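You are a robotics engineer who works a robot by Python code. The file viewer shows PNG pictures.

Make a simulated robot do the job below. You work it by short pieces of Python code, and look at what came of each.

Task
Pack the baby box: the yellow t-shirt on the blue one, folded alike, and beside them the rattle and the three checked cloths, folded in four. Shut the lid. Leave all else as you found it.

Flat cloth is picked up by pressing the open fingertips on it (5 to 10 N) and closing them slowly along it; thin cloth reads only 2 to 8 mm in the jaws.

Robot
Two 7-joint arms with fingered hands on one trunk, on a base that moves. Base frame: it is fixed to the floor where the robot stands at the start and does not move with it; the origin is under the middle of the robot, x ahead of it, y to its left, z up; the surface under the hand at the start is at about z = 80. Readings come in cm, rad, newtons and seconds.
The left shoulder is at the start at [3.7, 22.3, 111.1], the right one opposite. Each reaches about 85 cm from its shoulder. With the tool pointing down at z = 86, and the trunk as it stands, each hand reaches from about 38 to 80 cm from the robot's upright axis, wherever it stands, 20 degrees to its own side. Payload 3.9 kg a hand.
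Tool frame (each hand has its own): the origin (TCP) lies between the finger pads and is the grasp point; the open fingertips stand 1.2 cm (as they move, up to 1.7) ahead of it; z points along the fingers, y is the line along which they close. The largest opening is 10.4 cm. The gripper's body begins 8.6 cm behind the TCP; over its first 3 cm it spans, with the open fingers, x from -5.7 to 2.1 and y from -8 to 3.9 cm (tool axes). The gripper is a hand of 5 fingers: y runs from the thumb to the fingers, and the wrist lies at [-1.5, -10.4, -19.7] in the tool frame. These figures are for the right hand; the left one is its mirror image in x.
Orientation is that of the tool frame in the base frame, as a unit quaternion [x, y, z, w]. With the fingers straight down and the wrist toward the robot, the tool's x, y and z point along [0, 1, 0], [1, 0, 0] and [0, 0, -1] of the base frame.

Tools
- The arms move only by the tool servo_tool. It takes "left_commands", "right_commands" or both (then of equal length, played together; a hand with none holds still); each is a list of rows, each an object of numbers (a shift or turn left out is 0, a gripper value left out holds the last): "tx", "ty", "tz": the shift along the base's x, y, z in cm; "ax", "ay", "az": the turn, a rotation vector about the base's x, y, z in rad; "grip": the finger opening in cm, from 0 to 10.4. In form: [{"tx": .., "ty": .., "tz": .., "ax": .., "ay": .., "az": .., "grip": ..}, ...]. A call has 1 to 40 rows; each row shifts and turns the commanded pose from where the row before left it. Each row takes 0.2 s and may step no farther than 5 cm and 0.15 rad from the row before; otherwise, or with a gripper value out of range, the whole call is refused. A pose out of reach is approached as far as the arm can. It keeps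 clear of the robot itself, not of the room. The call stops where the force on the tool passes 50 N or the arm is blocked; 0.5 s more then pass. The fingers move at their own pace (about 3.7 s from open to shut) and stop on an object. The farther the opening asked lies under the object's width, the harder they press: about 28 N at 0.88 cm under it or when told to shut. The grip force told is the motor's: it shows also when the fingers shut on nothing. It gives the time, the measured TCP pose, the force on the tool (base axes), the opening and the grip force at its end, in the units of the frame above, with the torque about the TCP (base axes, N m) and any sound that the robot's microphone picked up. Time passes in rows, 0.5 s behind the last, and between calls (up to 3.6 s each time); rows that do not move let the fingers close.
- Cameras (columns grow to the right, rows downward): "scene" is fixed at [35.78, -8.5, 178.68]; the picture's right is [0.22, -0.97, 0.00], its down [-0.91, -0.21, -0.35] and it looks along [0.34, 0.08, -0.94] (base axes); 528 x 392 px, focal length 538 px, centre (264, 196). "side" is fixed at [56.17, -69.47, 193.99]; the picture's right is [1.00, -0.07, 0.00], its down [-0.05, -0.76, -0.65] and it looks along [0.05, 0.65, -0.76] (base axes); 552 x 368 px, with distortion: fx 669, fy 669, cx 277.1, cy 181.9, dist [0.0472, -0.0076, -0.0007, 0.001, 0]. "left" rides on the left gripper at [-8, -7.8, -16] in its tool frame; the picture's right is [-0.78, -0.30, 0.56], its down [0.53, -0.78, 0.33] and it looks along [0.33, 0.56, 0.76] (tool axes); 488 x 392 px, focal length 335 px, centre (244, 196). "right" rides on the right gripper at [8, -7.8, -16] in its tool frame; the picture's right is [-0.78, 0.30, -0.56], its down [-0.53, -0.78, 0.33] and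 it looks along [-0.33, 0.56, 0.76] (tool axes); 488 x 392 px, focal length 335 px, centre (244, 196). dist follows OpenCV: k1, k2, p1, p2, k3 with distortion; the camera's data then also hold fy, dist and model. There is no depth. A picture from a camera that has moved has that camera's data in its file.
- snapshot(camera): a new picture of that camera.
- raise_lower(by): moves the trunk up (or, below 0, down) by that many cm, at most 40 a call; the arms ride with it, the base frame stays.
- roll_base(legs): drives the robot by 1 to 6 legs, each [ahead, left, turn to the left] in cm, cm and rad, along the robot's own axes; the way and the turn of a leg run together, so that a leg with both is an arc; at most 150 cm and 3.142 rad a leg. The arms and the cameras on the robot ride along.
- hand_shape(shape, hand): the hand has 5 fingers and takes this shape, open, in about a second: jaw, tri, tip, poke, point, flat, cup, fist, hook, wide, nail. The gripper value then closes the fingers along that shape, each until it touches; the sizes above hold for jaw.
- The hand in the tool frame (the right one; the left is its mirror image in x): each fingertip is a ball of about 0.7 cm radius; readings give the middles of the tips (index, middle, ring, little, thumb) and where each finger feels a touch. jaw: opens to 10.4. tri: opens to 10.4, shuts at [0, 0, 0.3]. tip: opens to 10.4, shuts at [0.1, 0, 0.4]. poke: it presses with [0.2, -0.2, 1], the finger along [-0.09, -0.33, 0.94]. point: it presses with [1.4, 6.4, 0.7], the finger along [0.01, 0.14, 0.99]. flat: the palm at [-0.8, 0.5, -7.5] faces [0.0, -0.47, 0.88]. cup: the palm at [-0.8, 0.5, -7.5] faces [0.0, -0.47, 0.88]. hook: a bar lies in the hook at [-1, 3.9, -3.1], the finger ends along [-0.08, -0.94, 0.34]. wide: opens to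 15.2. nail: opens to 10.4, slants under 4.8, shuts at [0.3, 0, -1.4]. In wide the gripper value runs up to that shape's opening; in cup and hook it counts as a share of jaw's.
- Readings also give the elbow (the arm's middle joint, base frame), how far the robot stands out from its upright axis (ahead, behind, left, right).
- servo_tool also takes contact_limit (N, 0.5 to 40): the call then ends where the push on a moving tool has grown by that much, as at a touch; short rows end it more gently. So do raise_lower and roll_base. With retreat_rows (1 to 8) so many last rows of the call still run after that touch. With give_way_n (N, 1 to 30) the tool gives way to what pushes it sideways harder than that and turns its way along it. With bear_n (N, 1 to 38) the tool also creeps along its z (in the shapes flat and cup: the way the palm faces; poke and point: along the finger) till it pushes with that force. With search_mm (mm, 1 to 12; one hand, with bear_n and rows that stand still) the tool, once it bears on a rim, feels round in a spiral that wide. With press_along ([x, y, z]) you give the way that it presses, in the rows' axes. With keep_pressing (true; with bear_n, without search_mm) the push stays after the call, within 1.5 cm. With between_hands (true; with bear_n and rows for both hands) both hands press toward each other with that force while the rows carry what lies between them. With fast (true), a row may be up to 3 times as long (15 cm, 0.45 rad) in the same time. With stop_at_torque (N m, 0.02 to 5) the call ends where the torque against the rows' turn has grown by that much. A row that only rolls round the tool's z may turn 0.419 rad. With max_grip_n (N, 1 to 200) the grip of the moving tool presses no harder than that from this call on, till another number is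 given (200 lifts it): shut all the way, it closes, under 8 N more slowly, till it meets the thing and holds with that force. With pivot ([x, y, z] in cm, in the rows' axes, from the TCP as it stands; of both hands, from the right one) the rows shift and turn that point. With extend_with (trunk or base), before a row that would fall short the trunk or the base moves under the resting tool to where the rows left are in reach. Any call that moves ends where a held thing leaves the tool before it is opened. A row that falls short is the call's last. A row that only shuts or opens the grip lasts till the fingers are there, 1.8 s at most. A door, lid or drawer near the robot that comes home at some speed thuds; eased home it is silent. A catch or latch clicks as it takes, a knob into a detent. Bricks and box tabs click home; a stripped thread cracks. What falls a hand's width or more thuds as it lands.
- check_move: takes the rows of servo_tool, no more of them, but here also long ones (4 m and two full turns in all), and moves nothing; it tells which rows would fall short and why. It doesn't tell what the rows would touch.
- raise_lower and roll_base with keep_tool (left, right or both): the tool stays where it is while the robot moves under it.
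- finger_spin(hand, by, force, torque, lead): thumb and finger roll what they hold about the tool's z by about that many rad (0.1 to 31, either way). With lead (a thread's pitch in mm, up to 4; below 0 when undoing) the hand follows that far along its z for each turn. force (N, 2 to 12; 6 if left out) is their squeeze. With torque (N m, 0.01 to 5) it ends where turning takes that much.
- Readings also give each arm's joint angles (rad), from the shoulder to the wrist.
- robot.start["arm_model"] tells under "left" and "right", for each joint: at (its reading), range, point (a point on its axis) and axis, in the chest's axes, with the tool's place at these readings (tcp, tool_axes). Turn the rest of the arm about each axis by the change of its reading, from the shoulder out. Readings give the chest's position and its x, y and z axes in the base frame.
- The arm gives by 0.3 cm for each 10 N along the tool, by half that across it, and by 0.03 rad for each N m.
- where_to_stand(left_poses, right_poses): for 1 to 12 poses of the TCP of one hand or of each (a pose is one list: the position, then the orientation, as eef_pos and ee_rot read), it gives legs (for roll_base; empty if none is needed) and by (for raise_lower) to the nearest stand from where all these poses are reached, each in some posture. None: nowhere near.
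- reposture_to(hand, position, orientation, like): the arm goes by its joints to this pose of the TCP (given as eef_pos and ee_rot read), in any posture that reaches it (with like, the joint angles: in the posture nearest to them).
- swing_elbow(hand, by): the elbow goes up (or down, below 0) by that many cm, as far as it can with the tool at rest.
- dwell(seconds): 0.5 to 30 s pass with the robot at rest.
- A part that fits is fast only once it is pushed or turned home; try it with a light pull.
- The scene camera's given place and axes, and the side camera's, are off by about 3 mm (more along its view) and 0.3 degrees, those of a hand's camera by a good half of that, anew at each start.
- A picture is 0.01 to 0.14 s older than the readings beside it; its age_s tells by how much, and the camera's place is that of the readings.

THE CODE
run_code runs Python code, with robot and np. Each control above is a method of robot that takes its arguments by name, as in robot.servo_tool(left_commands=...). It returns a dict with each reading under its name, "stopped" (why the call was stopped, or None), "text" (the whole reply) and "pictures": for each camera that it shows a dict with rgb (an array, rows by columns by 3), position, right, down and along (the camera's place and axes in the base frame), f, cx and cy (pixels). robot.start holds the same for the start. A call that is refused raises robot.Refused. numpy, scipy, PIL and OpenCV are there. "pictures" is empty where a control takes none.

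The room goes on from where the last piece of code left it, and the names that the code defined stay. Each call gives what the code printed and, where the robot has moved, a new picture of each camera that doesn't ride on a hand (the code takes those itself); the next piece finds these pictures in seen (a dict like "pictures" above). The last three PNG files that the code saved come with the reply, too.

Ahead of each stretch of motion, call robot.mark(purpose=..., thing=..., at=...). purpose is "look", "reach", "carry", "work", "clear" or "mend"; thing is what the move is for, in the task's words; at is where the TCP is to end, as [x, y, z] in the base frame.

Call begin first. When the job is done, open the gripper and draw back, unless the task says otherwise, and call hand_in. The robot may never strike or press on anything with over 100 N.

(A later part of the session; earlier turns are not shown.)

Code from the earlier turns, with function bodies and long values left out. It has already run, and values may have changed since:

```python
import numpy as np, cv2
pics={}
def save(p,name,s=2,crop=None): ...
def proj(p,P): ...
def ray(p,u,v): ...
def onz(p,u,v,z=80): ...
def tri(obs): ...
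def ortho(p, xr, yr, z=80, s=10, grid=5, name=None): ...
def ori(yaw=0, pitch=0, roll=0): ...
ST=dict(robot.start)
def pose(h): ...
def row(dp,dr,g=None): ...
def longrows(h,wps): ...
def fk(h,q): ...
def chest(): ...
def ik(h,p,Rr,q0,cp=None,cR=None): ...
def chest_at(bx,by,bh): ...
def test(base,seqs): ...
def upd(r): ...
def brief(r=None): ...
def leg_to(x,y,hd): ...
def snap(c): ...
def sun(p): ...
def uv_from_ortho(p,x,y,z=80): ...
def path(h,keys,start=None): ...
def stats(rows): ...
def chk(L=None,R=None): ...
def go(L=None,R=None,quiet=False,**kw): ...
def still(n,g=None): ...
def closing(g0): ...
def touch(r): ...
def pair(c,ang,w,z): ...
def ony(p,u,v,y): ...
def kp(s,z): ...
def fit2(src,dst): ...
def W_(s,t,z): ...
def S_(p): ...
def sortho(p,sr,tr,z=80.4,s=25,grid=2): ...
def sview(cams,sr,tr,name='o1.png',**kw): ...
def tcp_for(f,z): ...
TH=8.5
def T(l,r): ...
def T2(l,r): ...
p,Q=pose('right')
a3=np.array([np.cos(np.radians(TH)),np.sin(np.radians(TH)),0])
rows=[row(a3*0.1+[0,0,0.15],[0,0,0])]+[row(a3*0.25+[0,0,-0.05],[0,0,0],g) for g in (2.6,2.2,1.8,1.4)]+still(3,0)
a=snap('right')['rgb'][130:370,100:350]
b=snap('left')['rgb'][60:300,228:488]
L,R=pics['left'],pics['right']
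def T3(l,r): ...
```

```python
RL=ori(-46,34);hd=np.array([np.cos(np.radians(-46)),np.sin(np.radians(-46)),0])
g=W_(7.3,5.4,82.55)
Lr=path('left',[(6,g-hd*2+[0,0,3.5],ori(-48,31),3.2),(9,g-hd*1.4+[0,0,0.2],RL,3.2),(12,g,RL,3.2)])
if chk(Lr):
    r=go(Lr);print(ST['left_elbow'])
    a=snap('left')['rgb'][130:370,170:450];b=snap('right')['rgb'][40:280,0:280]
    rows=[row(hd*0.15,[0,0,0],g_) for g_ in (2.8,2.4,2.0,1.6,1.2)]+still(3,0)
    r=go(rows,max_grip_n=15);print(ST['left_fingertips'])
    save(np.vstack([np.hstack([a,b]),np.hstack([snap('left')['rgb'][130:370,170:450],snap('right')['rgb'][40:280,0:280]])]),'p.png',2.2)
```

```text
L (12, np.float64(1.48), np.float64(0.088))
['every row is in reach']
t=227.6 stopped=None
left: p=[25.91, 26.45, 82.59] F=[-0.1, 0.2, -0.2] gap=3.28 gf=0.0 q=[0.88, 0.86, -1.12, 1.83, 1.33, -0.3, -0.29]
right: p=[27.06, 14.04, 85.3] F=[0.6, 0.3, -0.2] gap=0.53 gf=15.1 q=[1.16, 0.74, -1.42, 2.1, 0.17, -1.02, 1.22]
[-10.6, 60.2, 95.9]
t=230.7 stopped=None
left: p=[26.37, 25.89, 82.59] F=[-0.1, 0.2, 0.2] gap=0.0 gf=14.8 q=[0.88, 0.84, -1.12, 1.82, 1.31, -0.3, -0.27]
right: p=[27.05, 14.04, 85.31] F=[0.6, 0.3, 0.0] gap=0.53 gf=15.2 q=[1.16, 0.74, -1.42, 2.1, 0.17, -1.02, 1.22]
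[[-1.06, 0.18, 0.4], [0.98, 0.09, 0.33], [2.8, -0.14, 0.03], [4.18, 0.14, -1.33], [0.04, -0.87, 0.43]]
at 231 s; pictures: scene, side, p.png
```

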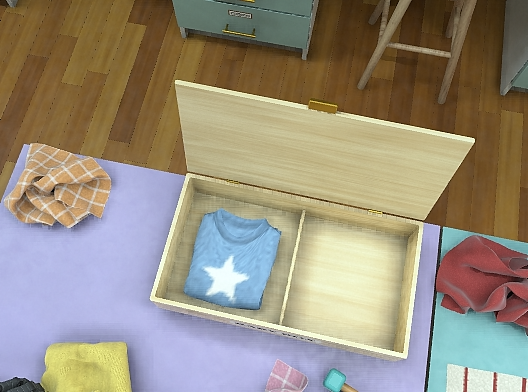

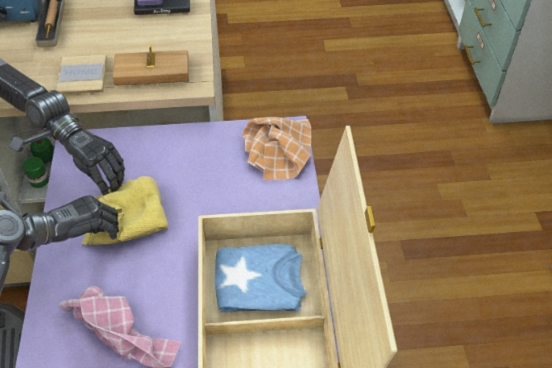

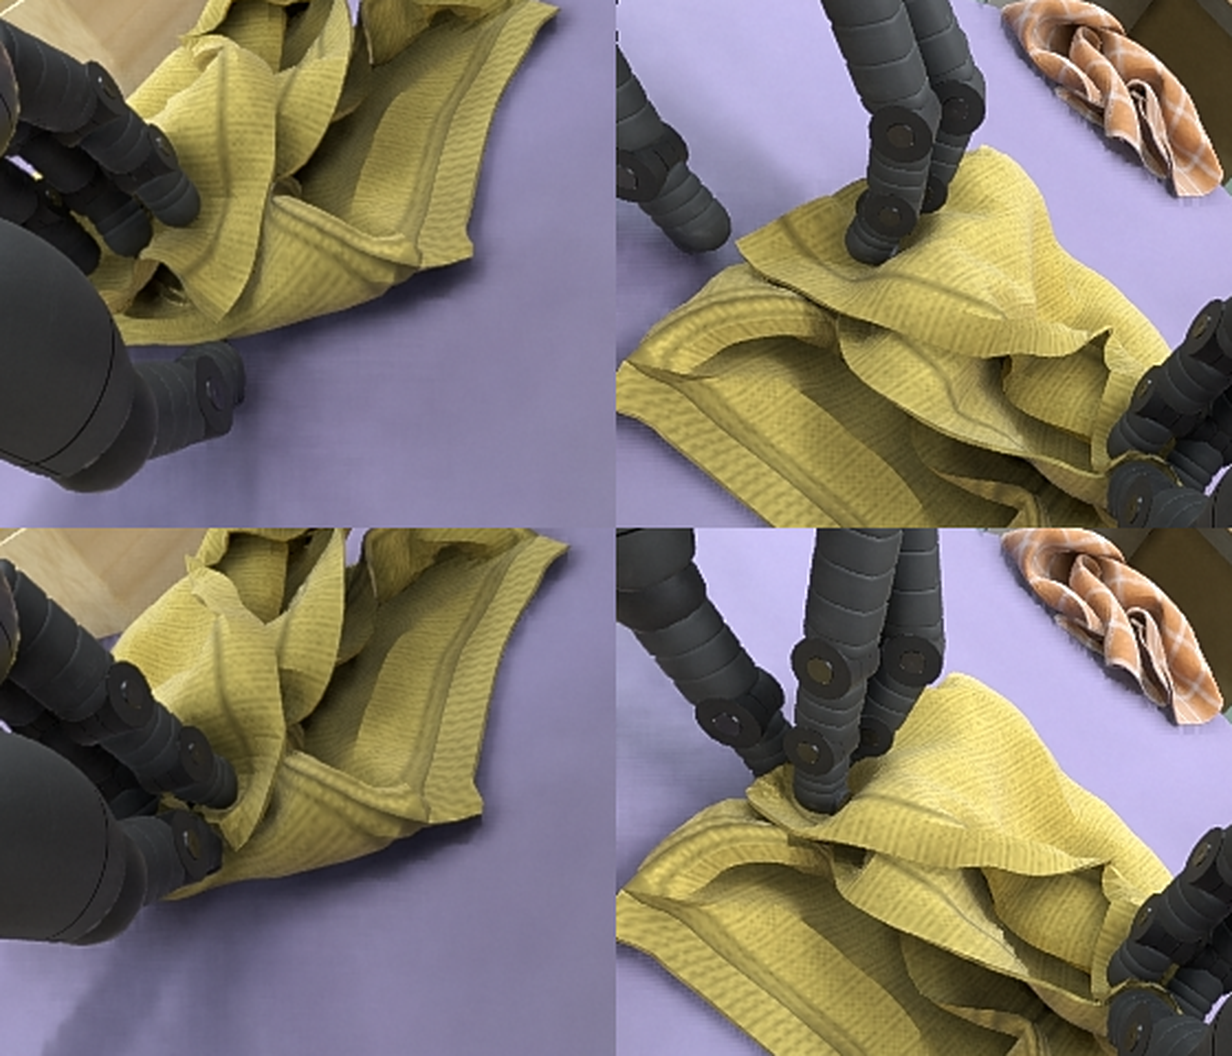

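```python
Lr=path('left',[(4,W_(7.8,6.0,85),ori(-45,31)),(12,W_(14,8.3,92),ori(-35,15))])
Rr=path('right',[(4,W_(7.3,-7.4,86.3),ori(35,24)),(12,W_(14,-9.3,92),ori(48,15))])
if chk(Lr,Rr):
    r=go(Lr,Rr)
    for c in pics: snap(c)
    save(pics['left'],'l.png');save(pics['right'],'r.png');save(pics['side'],'sd.png',6,crop=(50,100,220,270))
```

```text
L (12, np.float64(1.63), np.float64(0.041))
R (12, np.float64(1.62), np.float64(0.034))
['every row is in reach']
t=236.6 stopped=None
left: p=[32.18, 30.33, 91.87] F=[-0.2, -0.3, -0.2] gap=0.0 gf=15.5 q=[1.21, 0.72, -1.03, 1.71, 1.16, -0.92, 0.12]
right: p=[34.72, 12.82, 92.02] F=[0.0, 0.7, 0.2] gap=0.53 gf=15.1 q=[1.58, 0.74, -1.55, 1.74, 1.12, -0.69, 0.5]
at 238 s; pictures: scene, side, l.png, r.png, sd.png
```

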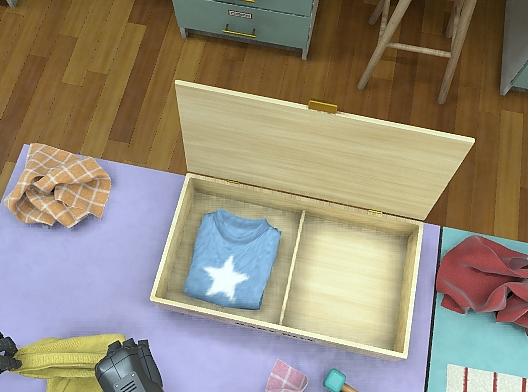

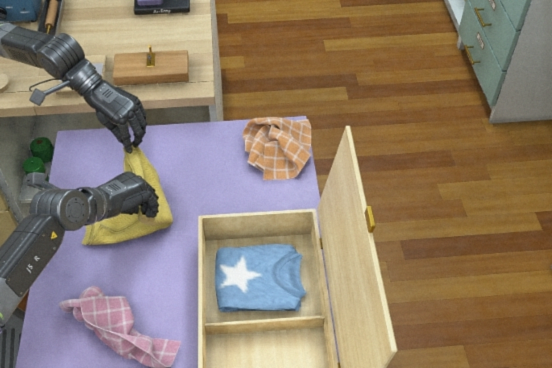

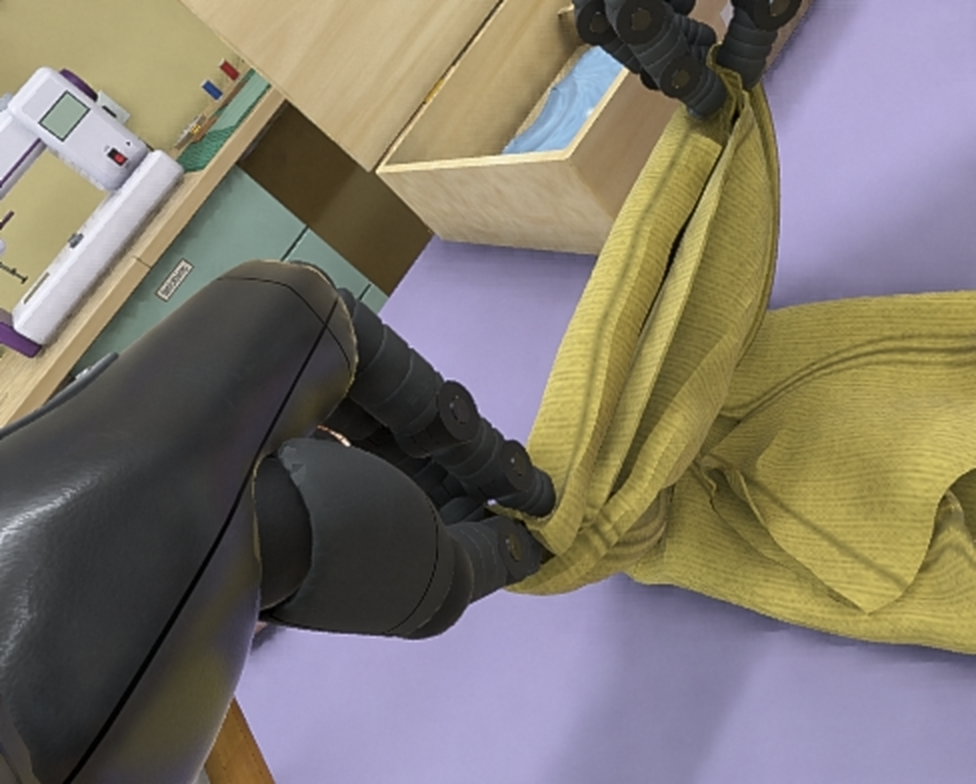

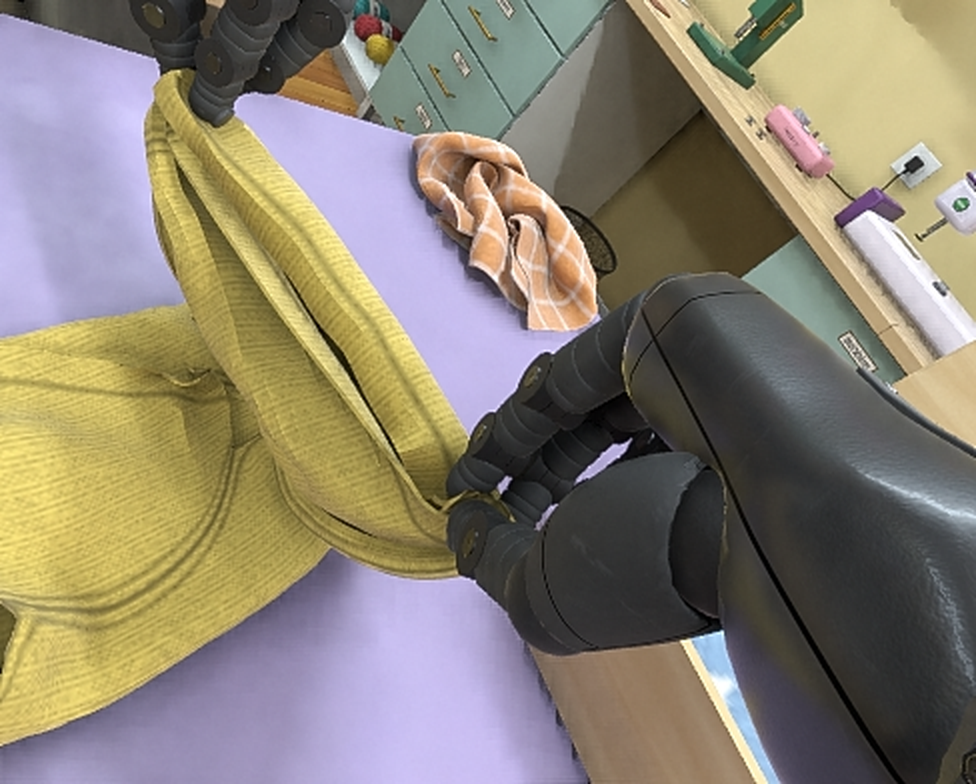

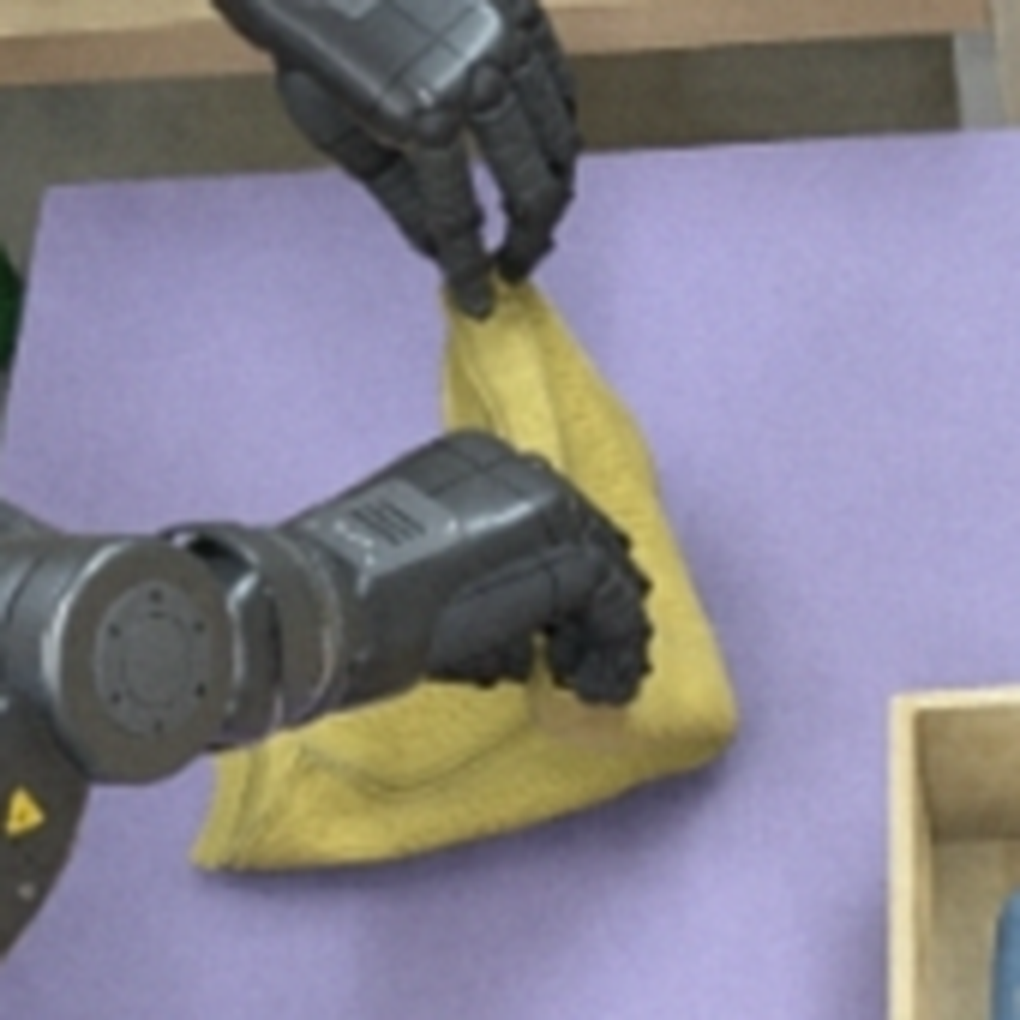

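```python
W=17.8
ks=[(6,W_(21,1.6,0),13,91.3,6),(12,W_(27.5,4,0),19,87,-5),(17,W_(31.3,5.2,0),22,82.8,-12)]
Lr=path('left',[(k,pair(c[:2],a,W,z)[0],ori(a-42,pt)) for k,c,a,z,pt in ks]);Rr=path('right',[(k,pair(c[:2],a,W,z)[1],ori(a+38,pt)) for k,c,a,z,pt in ks])
print(pair(ks[-1][1][:2],22,W,82.8))
if chk(Lr,Rr):
    r=go(Lr,Rr)
    for c in pics: snap(c)
    save(pics['left'],'l.png');save(pics['right'],'r.png');save(pics['side'],'sd.png',5,crop=(50,100,260,270))
```

```text
(array([46.3535889 , 38.02125336, 82.8       ]), array([53.02158627, 21.51738075, 82.8       ]))
L (17, np.float64(1.34), np.float64(0.036))
R (17, np.float64(1.59), np.float64(0.036))
['left hand would fall short: row 16, 17 (row 16: the arm is stretched; short by 1.0 cm and 0.017 rad; the last pose is in reach with the trunk moved by -20.0 cm; with extend_with the robot looks for a place from which the rows are in reach)', 'right hand would fall short: row 11, 12, 13, 14, 15, 16, 17 (row 11: the arm is stretched; short by 1.0 cm and 0.017 rad; no clear posture reaches the last pose from here; it does with the base 10.0 cm ahead and 0.0 to the left and the trunk moved by -15.0; with extend_with the robot looks for a place from which the rows are in reach)']
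at 242 s; pictures: scene, side
```

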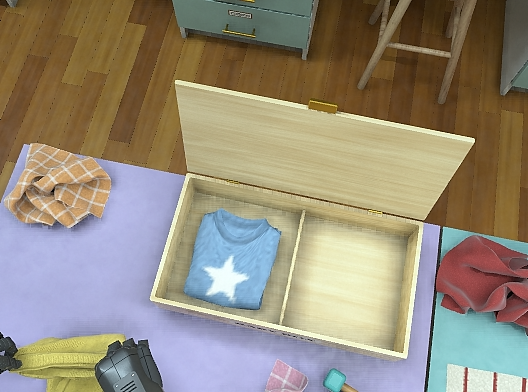

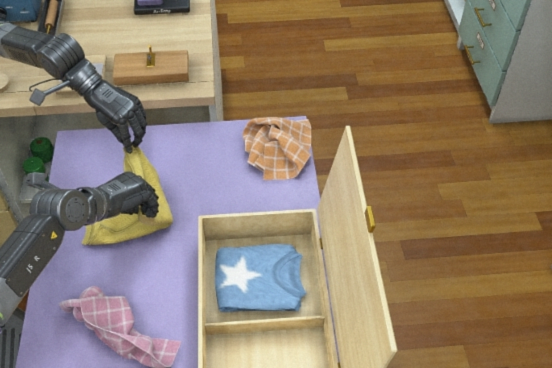

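```python
r=upd(robot.roll_base(legs=[leg_to(-7.8,15.8,ST['robot x, y, heading'][2])],keep_tool='both'));brief(r);print(ST['robot x, y, heading'])
Lr=path('left',[(k,pair(c[:2],a,W,z)[0],ori(a-42,pt)) for k,c,a,z,pt in ks]);Rr=path('right',[(k,pair(c[:2],a,W,z)[1],ori(a+38,pt)) for k,c,a,z,pt in ks])
if chk(Lr,Rr):
    r=go(Lr,Rr)
    for c in pics: snap(c)
    save(pics['left'],'l.png');save(pics['right'],'r.png');save(pics['side'],'sd.png',5,crop=(50,100,260,270))
```

```text
t=249.8 stopped=None
left: p=[32.25, 30.25, 91.9] F=[0.2, -0.2, -0.1] gap=0.0 gf=14.7 q=[1.07, 0.92, -1.02, 2.34, 0.88, -1.07, 0.59]
right: p=[34.83, 12.74, 92.01] F=[0.3, 0.2, 0.2] gap=0.53 gf=15.4 q=[1.52, 1.02, -1.52, 2.37, 0.8, -0.89, 0.89]
[-8.02, 16.09, 0.146]
L (17, np.float64(1.34), np.float64(0.036))
R (17, np.float64(1.6), np.float64(0.036))
['every row is in reach']
t=254.2 stopped=None
left: p=[46.39, 38.05, 82.81] F=[-0.2, -0.8, 0.4] gap=0.0 gf=15.1 q=[1.25, 0.57, -1.14, 1.48, 1.07, -1.31, 0.32]
right: p=[53.09, 21.59, 82.8] F=[-0.2, 0.7, -0.2] gap=0.53 gf=15.4 q=[1.55, 0.26, -1.59, 1.03, 1.56, -1.04, -0.14]
at 254 s; pictures: scene, side, l.png, r.png, sd.png
```

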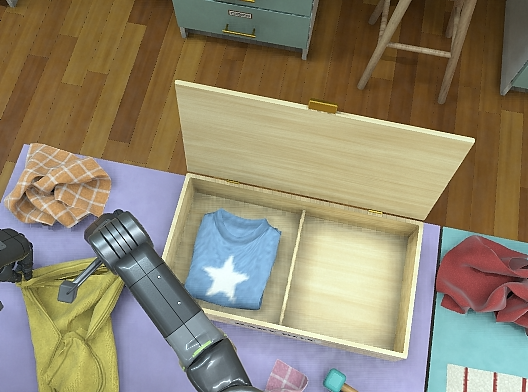

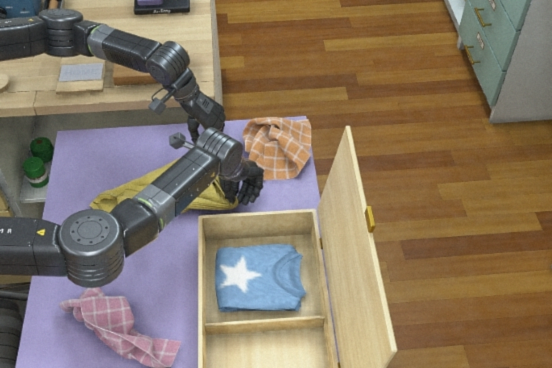

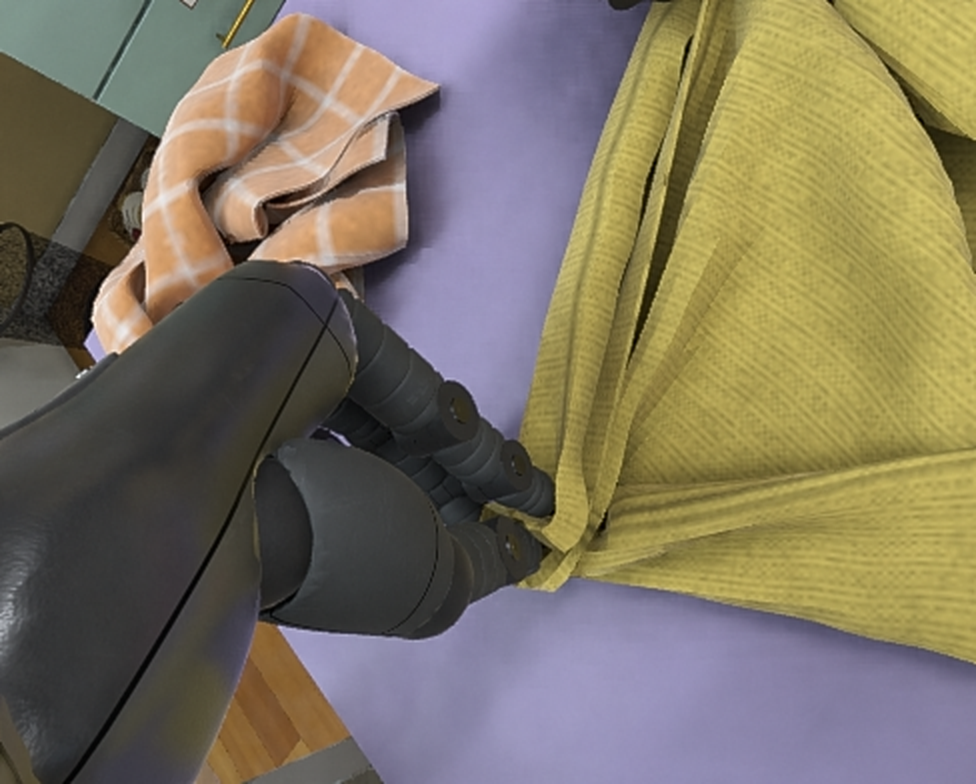

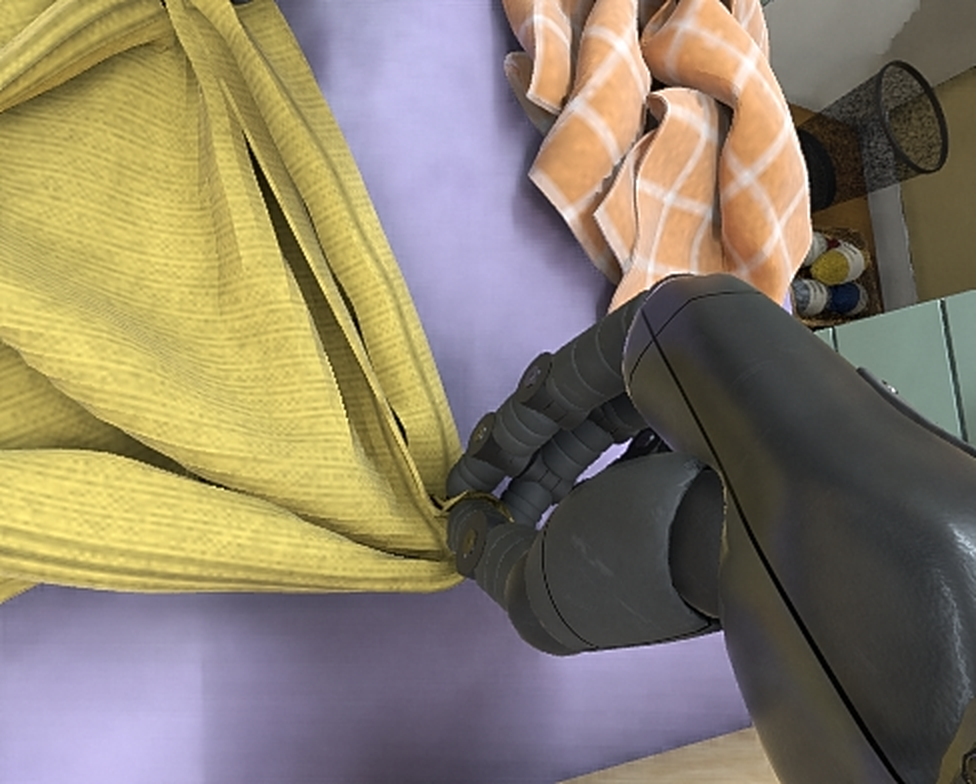

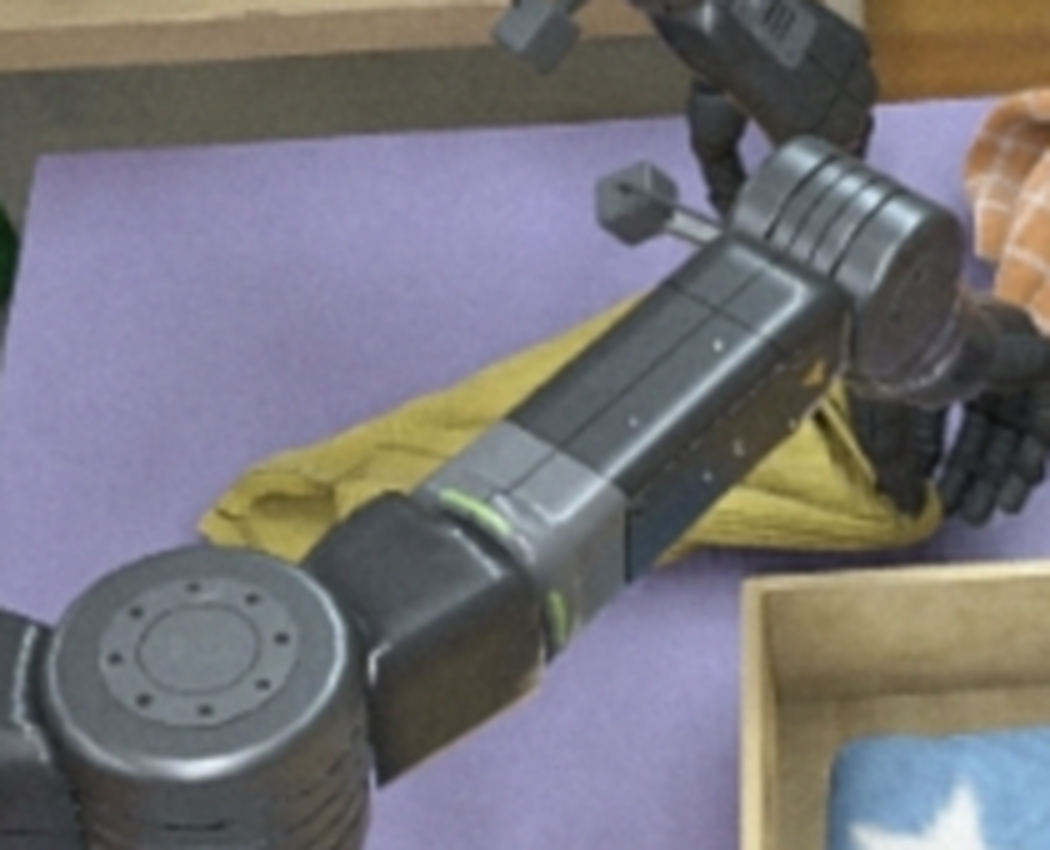

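```python
pl,_=pose('left');pr,_=pose('right');f=np.array([np.cos(np.radians(22)),np.sin(np.radians(22)),0])
dz=np.array([0,0,1.])
Lr=path('left',[(2,pl+f*0.4-dz*0.4),(5,pl+f*1.2-dz*0.7,ori(-20,-5),2.2),(11,pl+f*5-dz*0.9,ori(-20,0),2.2),(15,pl+f*4.5+dz*4,ori(-28,0),2.6),(22,[45,40,91],ori(-62,0),2.6)])
Rr=path('right',[(2,pr+f*0.4-dz*0.4),(5,pr+f*1.2-dz*0.7,ori(60,-5),2.2),(11,pr+f*5-dz*0.9,ori(60,0),2.2),(15,pr+f*4.5+dz*4,ori(68,0),2.6),(22,[51,19,92],ori(100,0),2.6)])
if chk(Lr,Rr):
    r=go(Lr,Rr)
    for c in pics: snap(c)
    save(pics['left'],'l.png');save(pics['right'],'r.png')
    O=np.array([21.5,18.3]);TH=22.
    sview(['left','right','scene'],(-2,38),(-13,13),s=22,z=80.8)
```

```text
L (22, np.float64(1.64), np.float64(0.085))
R (22, np.float64(1.71), np.float64(0.08))
['every row is in reach']
t=259.1 stopped=None
left: p=[44.97, 40.04, 91.04] F=[-0.3, -0.1, 0.1] gap=2.49 gf=0.0 q=[1.3, 0.69, -0.99, 1.43, 1.6, -1.32, -0.6]
right: p=[50.96, 18.94, 91.98] F=[0.5, 0.5, -0.4] gap=2.6 gf=0.0 q=[1.54, 0.36, -1.29, 1.02, 1.88, -1.34, -1.0]
at 259 s; pictures: scene, side, l.png, r.png, o1.png
```

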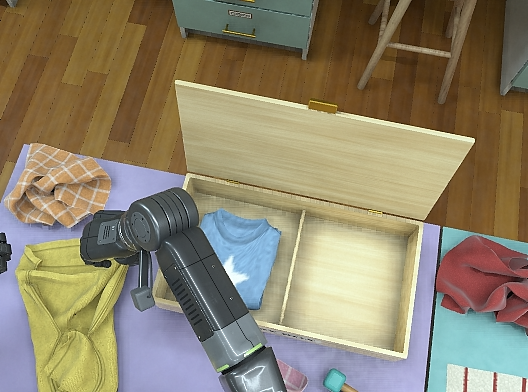

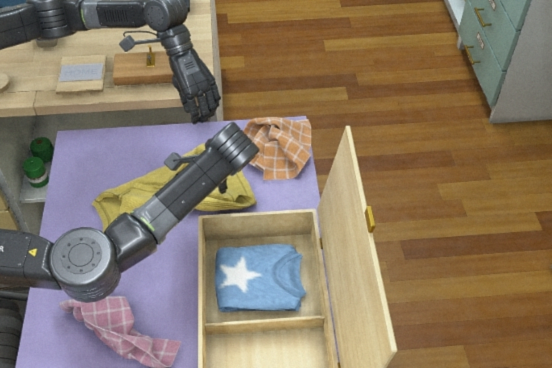

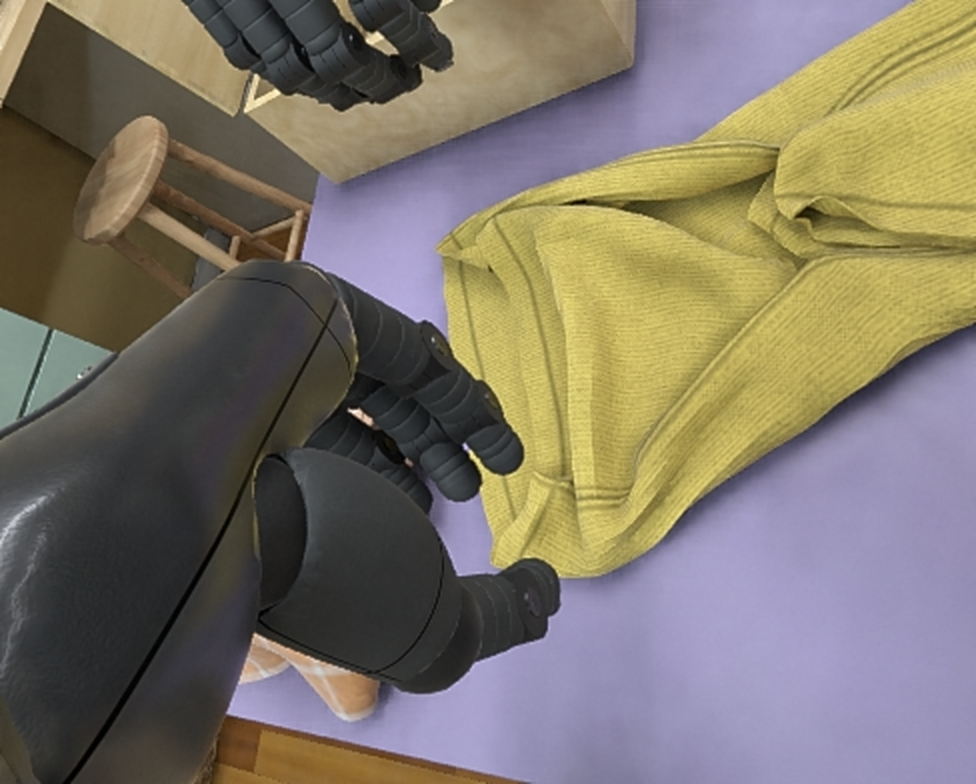

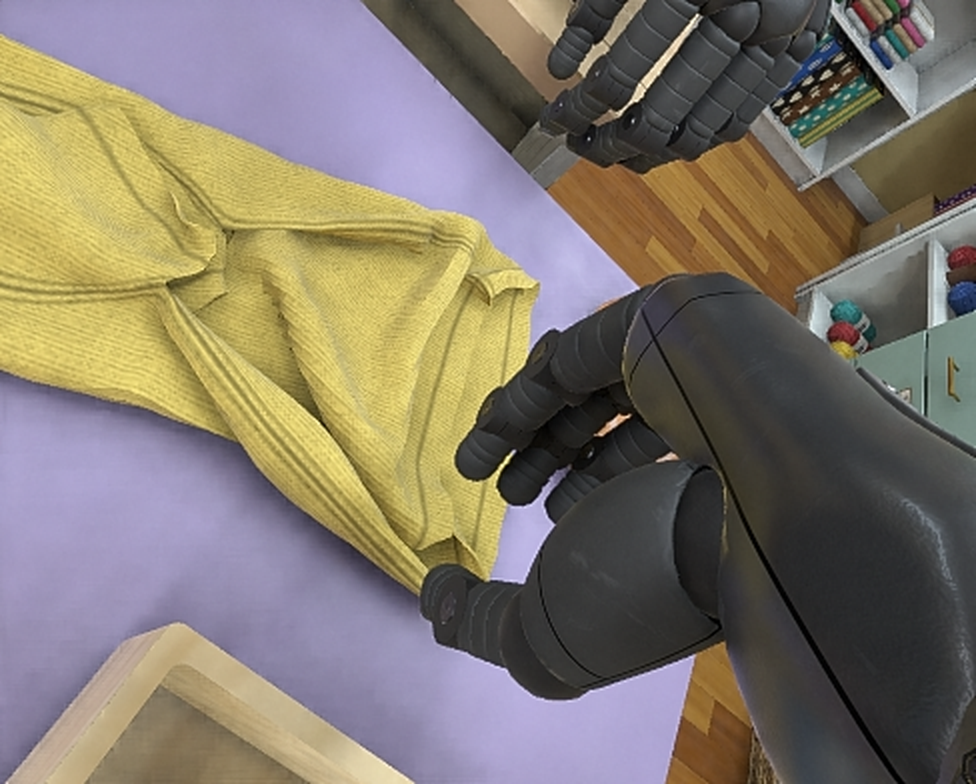

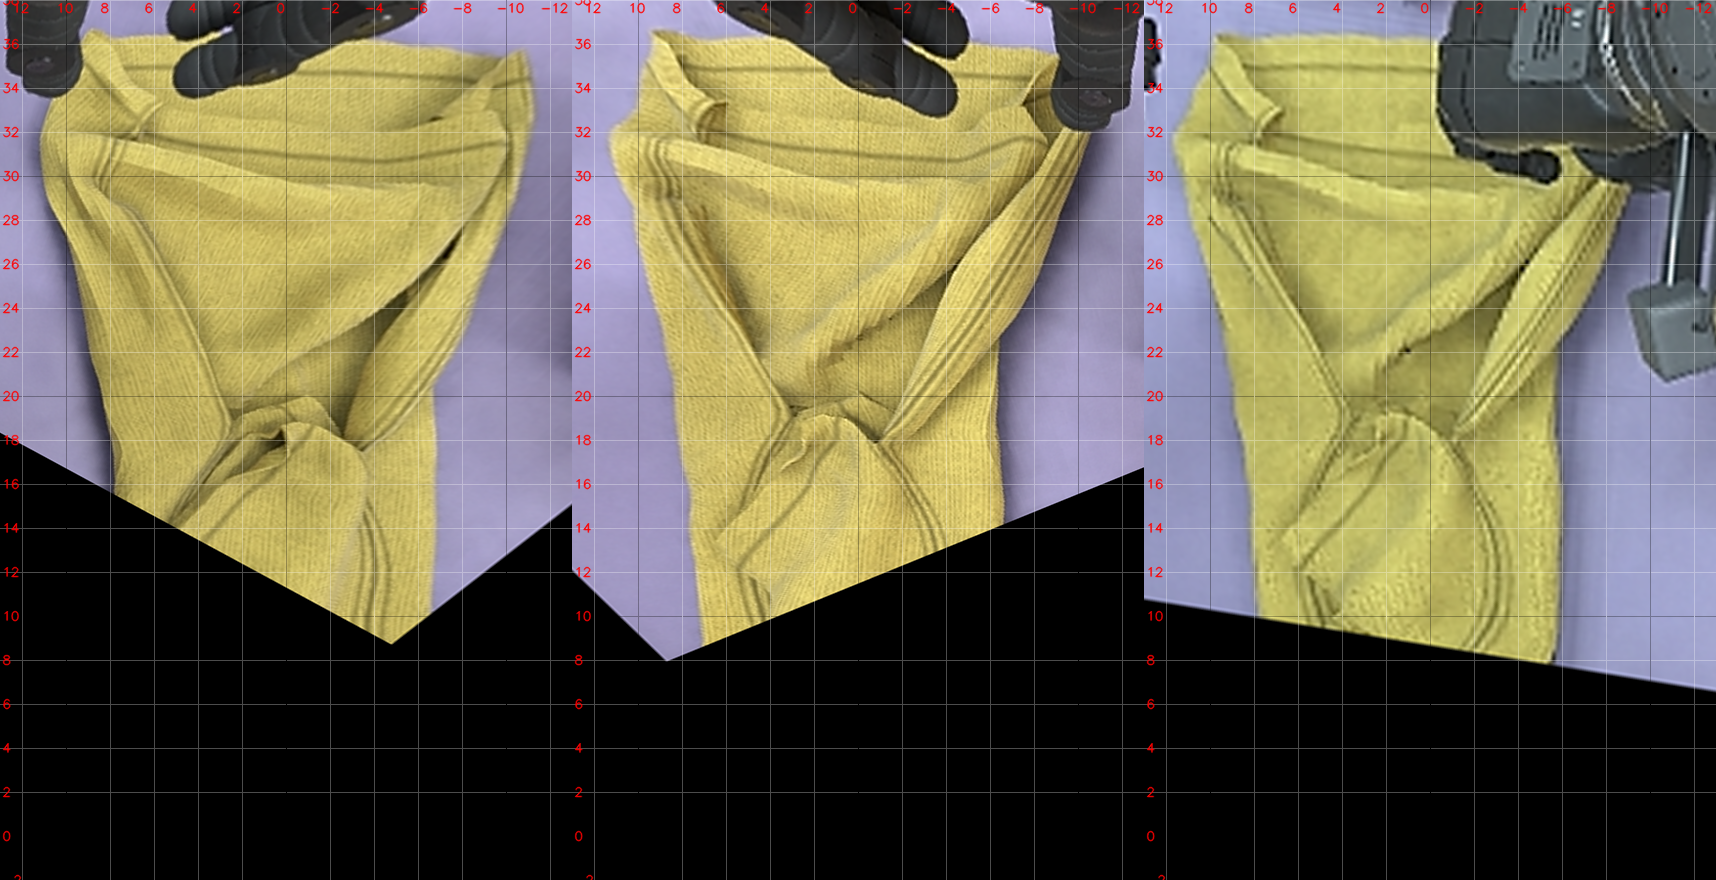

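```python
Rr=path('right',[(6,W_(32.2,-9.3,85),ori(101,1),2.7),(10,W_(32.4,-9.3,82.0),ori(101,1),2.7)])
Lr=path('left',[(6,W_(32.2,8.2,85),ori(-68,0),4.4),(10,W_(32.4,8.3,82.0),ori(-68,3),4.4)])
if chk(Lr,Rr):
    r=go(Lr,Rr,quiet=True)
    r=go(R=still(4),bear_n=6,quiet=True)
    r=go(R=closing(2.7),bear_n=6,max_grip_n=15)
    a=snap('left')['rgb'][110:392,170:470]
    Lr=path('left',[(2,W_(32.4,8.4,81.4)),(4,W_(32.4,9.3,81.38),None,3.8),(6,W_(32.4,10.2,81.38),None,3.2),(8,W_(32.4,11.0,81.38),None,2.7)])
    r=go(Lr)
    save(np.hstack([a,snap('left')['rgb'][110:392,170:470]]),'p.png',2.2);save(snap('right'),'r.png')
```

```text
L (10, np.float64(1.51), np.float64(0.018))
R (10, np.float64(1.83), np.float64(0.005))
['every row is in reach']
t=266.3 stopped=None
left: p=[48.4, 38.09, 82.01] F=[-0.2, -0.2, 0.3] gap=4.29 gf=0.0 q=[1.19, 0.53, -1.0, 1.15, 1.61, -1.23, -0.92]
right: p=[54.92, 22.06, 81.42] F=[0.6, 1.9, 6.6] gap=0.7 gf=14.7 q=[1.45, 0.0, -1.27, 0.3, 1.9, -1.34, -1.46]
t=268.3 stopped=None
left: p=[47.45, 40.63, 81.39] F=[-0.1, -0.4, 1.4] gap=2.62 gf=0.1 q=[1.16, 0.58, -0.97, 1.17, 1.63, -1.24, -0.97]
right: p=[54.94, 22.06, 81.46] F=[1.2, 1.7, 7.0] gap=0.44 gf=15.3 q=[1.45, 0.0, -1.27, 0.3, 1.9, -1.34, -1.46]
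at 268 s; pictures: scene, side, p.png, r.png
```

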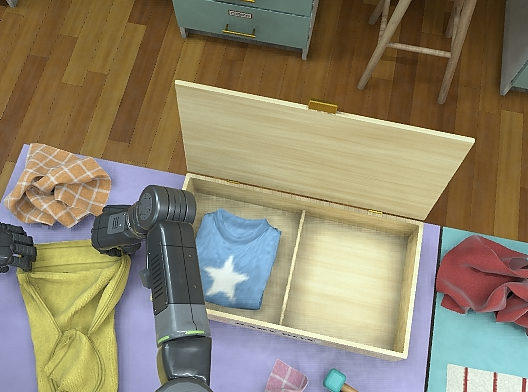

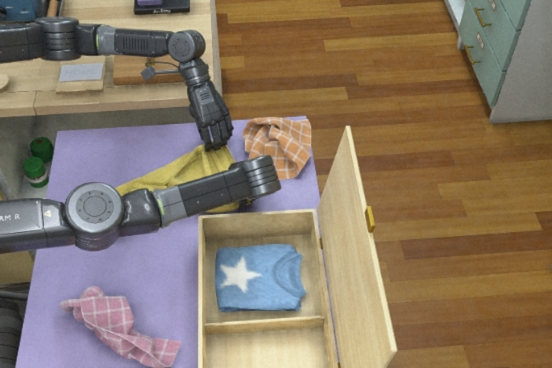

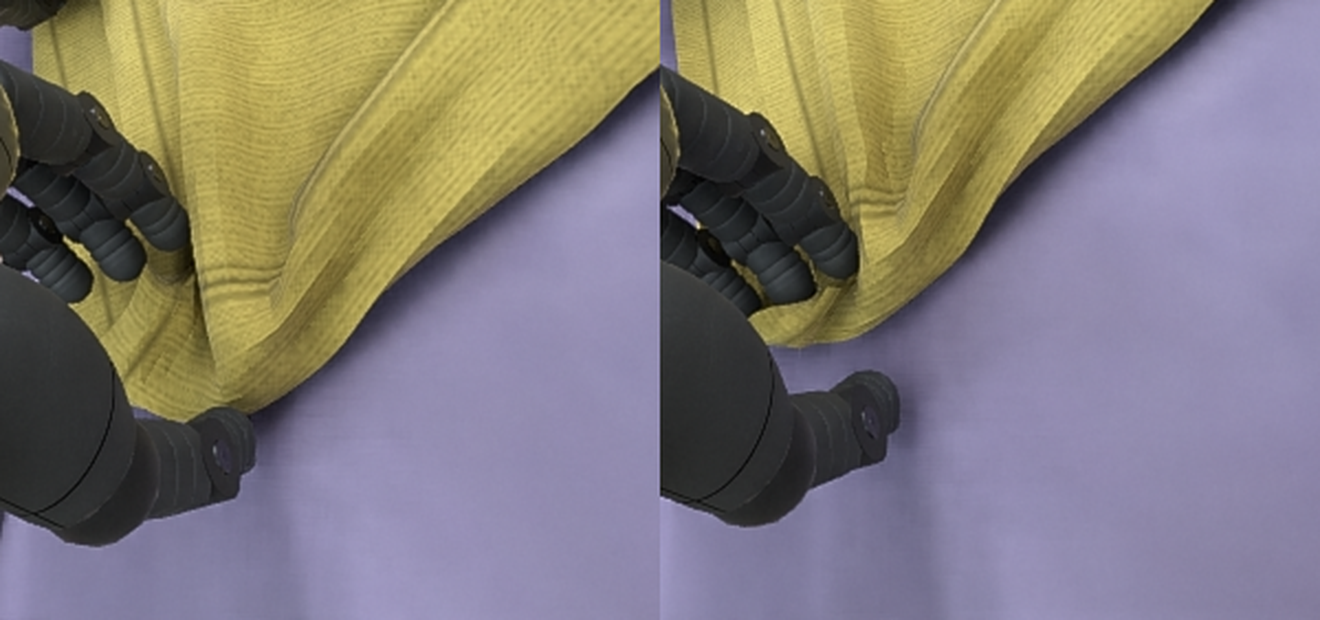

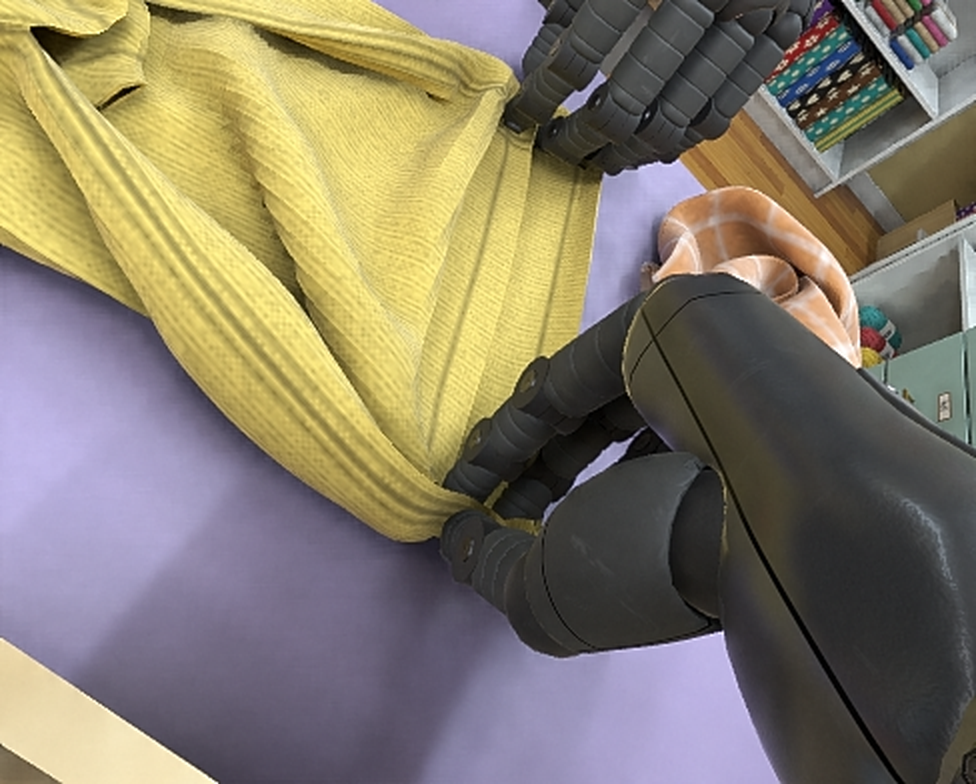

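```python
tv=W_(0,1,0)-W_(0,0,0)
rows=still(2)+[row(-tv*0.2,[0,0,0],g_) for g_ in (2.2,1.8,1.4)]+still(3,0)
r=go(rows,bear_n=5,max_grip_n=15);print(ST['left_fingertips'],S_(pose('left')[0]),S_(pose('right')[0]))
a=snap('left')['rgb'][110:392,170:470]
Lr=path('left',[(4,W_(32.4,9.9,83.0),ori(-68,0)),(8,W_(32.4,8.3,83.9),ori(-68,-3)),(12,W_(32.4,6.6,83.6),ori(-68,-4)),(15,W_(32.4,5.8,82.8),ori(-68,-4))])
Rr=path('right',[(4,W_(32.4,-8.8,82.9),ori(101,0)),(8,W_(32.4,-7.3,83.7),ori(100,-3)),(12,W_(32.4,-5.7,83.5),ori(99,-4)),(15,W_(32.4,-5.0,82.8),ori(98,-4))])
if chk(Lr,Rr):
    r=go(Lr,Rr)
    for c in pics: snap(c)
    save(a,'p.png',2.2);save(pics['left'],'l.png');save(pics['right'],'r.png')
```

```text
t=271.6 stopped=None
left: p=[47.67, 40.0, 81.42] F=[-0.1, -2.1, 5.0] gap=0.0 gf=15.2 q=[1.16, 0.56, -0.97, 1.16, 1.62, -1.23, -0.96]
right: p=[54.91, 22.04, 81.46] F=[1.3, 2.0, 7.3] gap=0.44 gf=15.6 q=[1.45, 0.0, -1.27, 0.3, 1.9, -1.34, -1.46]
[[-0.46, 0.49, 0.41], [1.04, 0.52, 0.5], [2.77, 0.09, 0.03], [4.28, 0.16, -1.22], [0.0, -0.24, 0.3]] [32.39336455 10.31643509] [32.37824124 -9.04793867]
L (15, np.float64(0.52), np.float64(0.013))
R (15, np.float64(0.5), np.float64(0.014))
['every row is in reach']
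t=275.3 stopped=None
left: p=[49.4, 35.82, 82.47] F=[-0.3, -0.1, 0.3] gap=0.0 gf=15.1 q=[1.26, 0.43, -1.05, 1.1, 1.5, -1.28, -0.83]
right: p=[53.43, 25.63, 82.34] F=[1.0, 0.3, -0.1] gap=0.35 gf=14.9 q=[1.46, 0.01, -1.33, 0.5, 1.79, -1.26, -1.18]
at 275 s; pictures: scene, side, p.png, l.png, r.png
```

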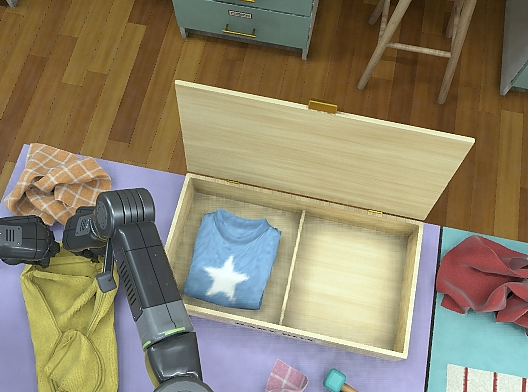

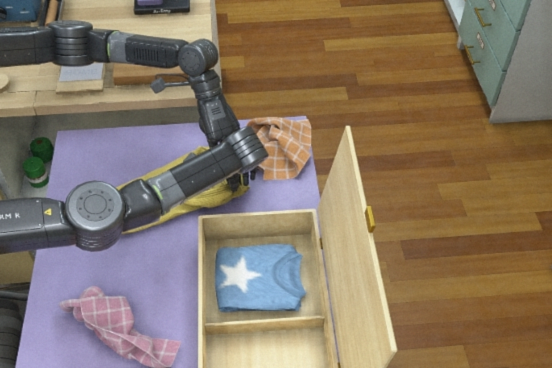

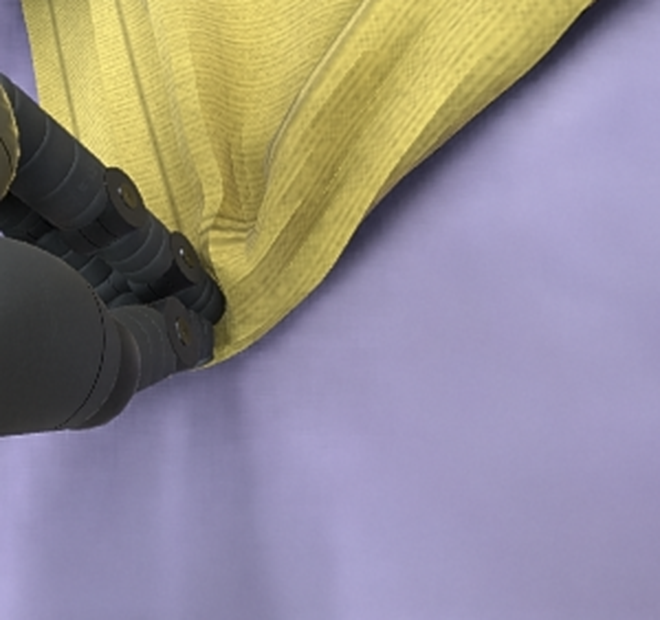

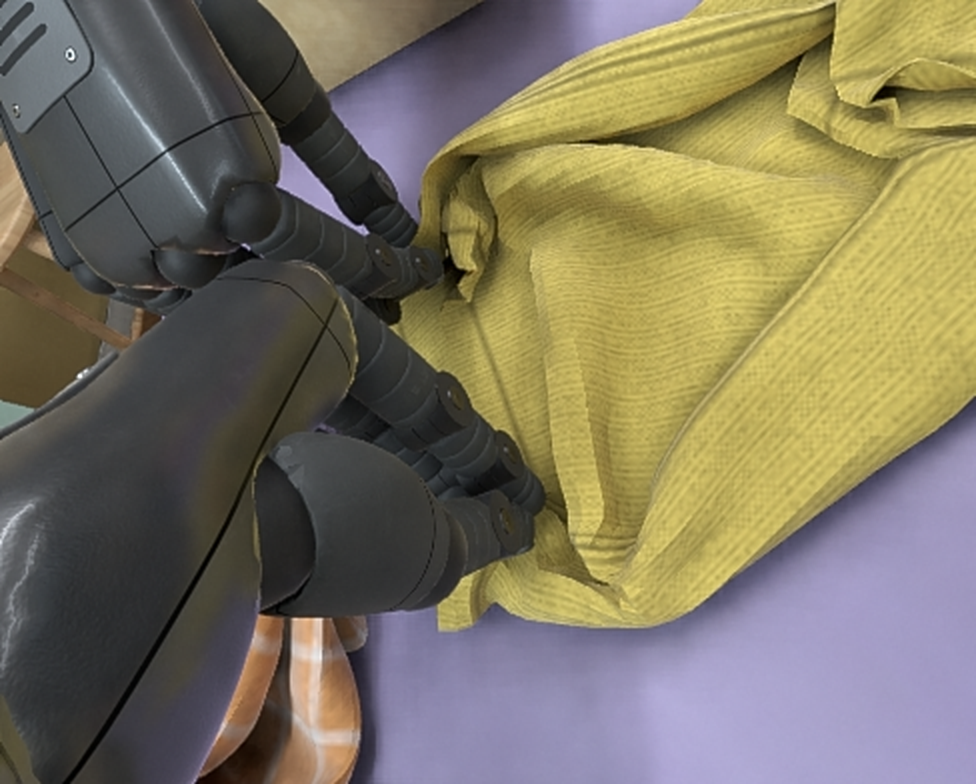

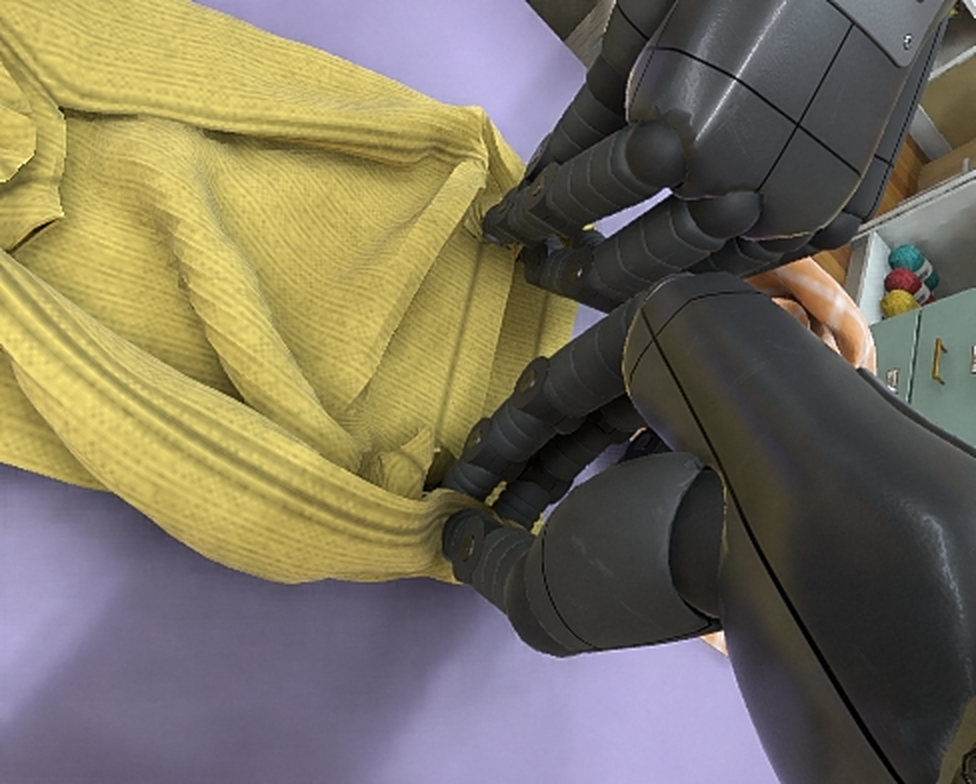

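```python
sview(['left','right','scene'],(10,38),(-13,13),s=23,z=81.2)
```

```text
at 275 s; pictures: o1.png
```

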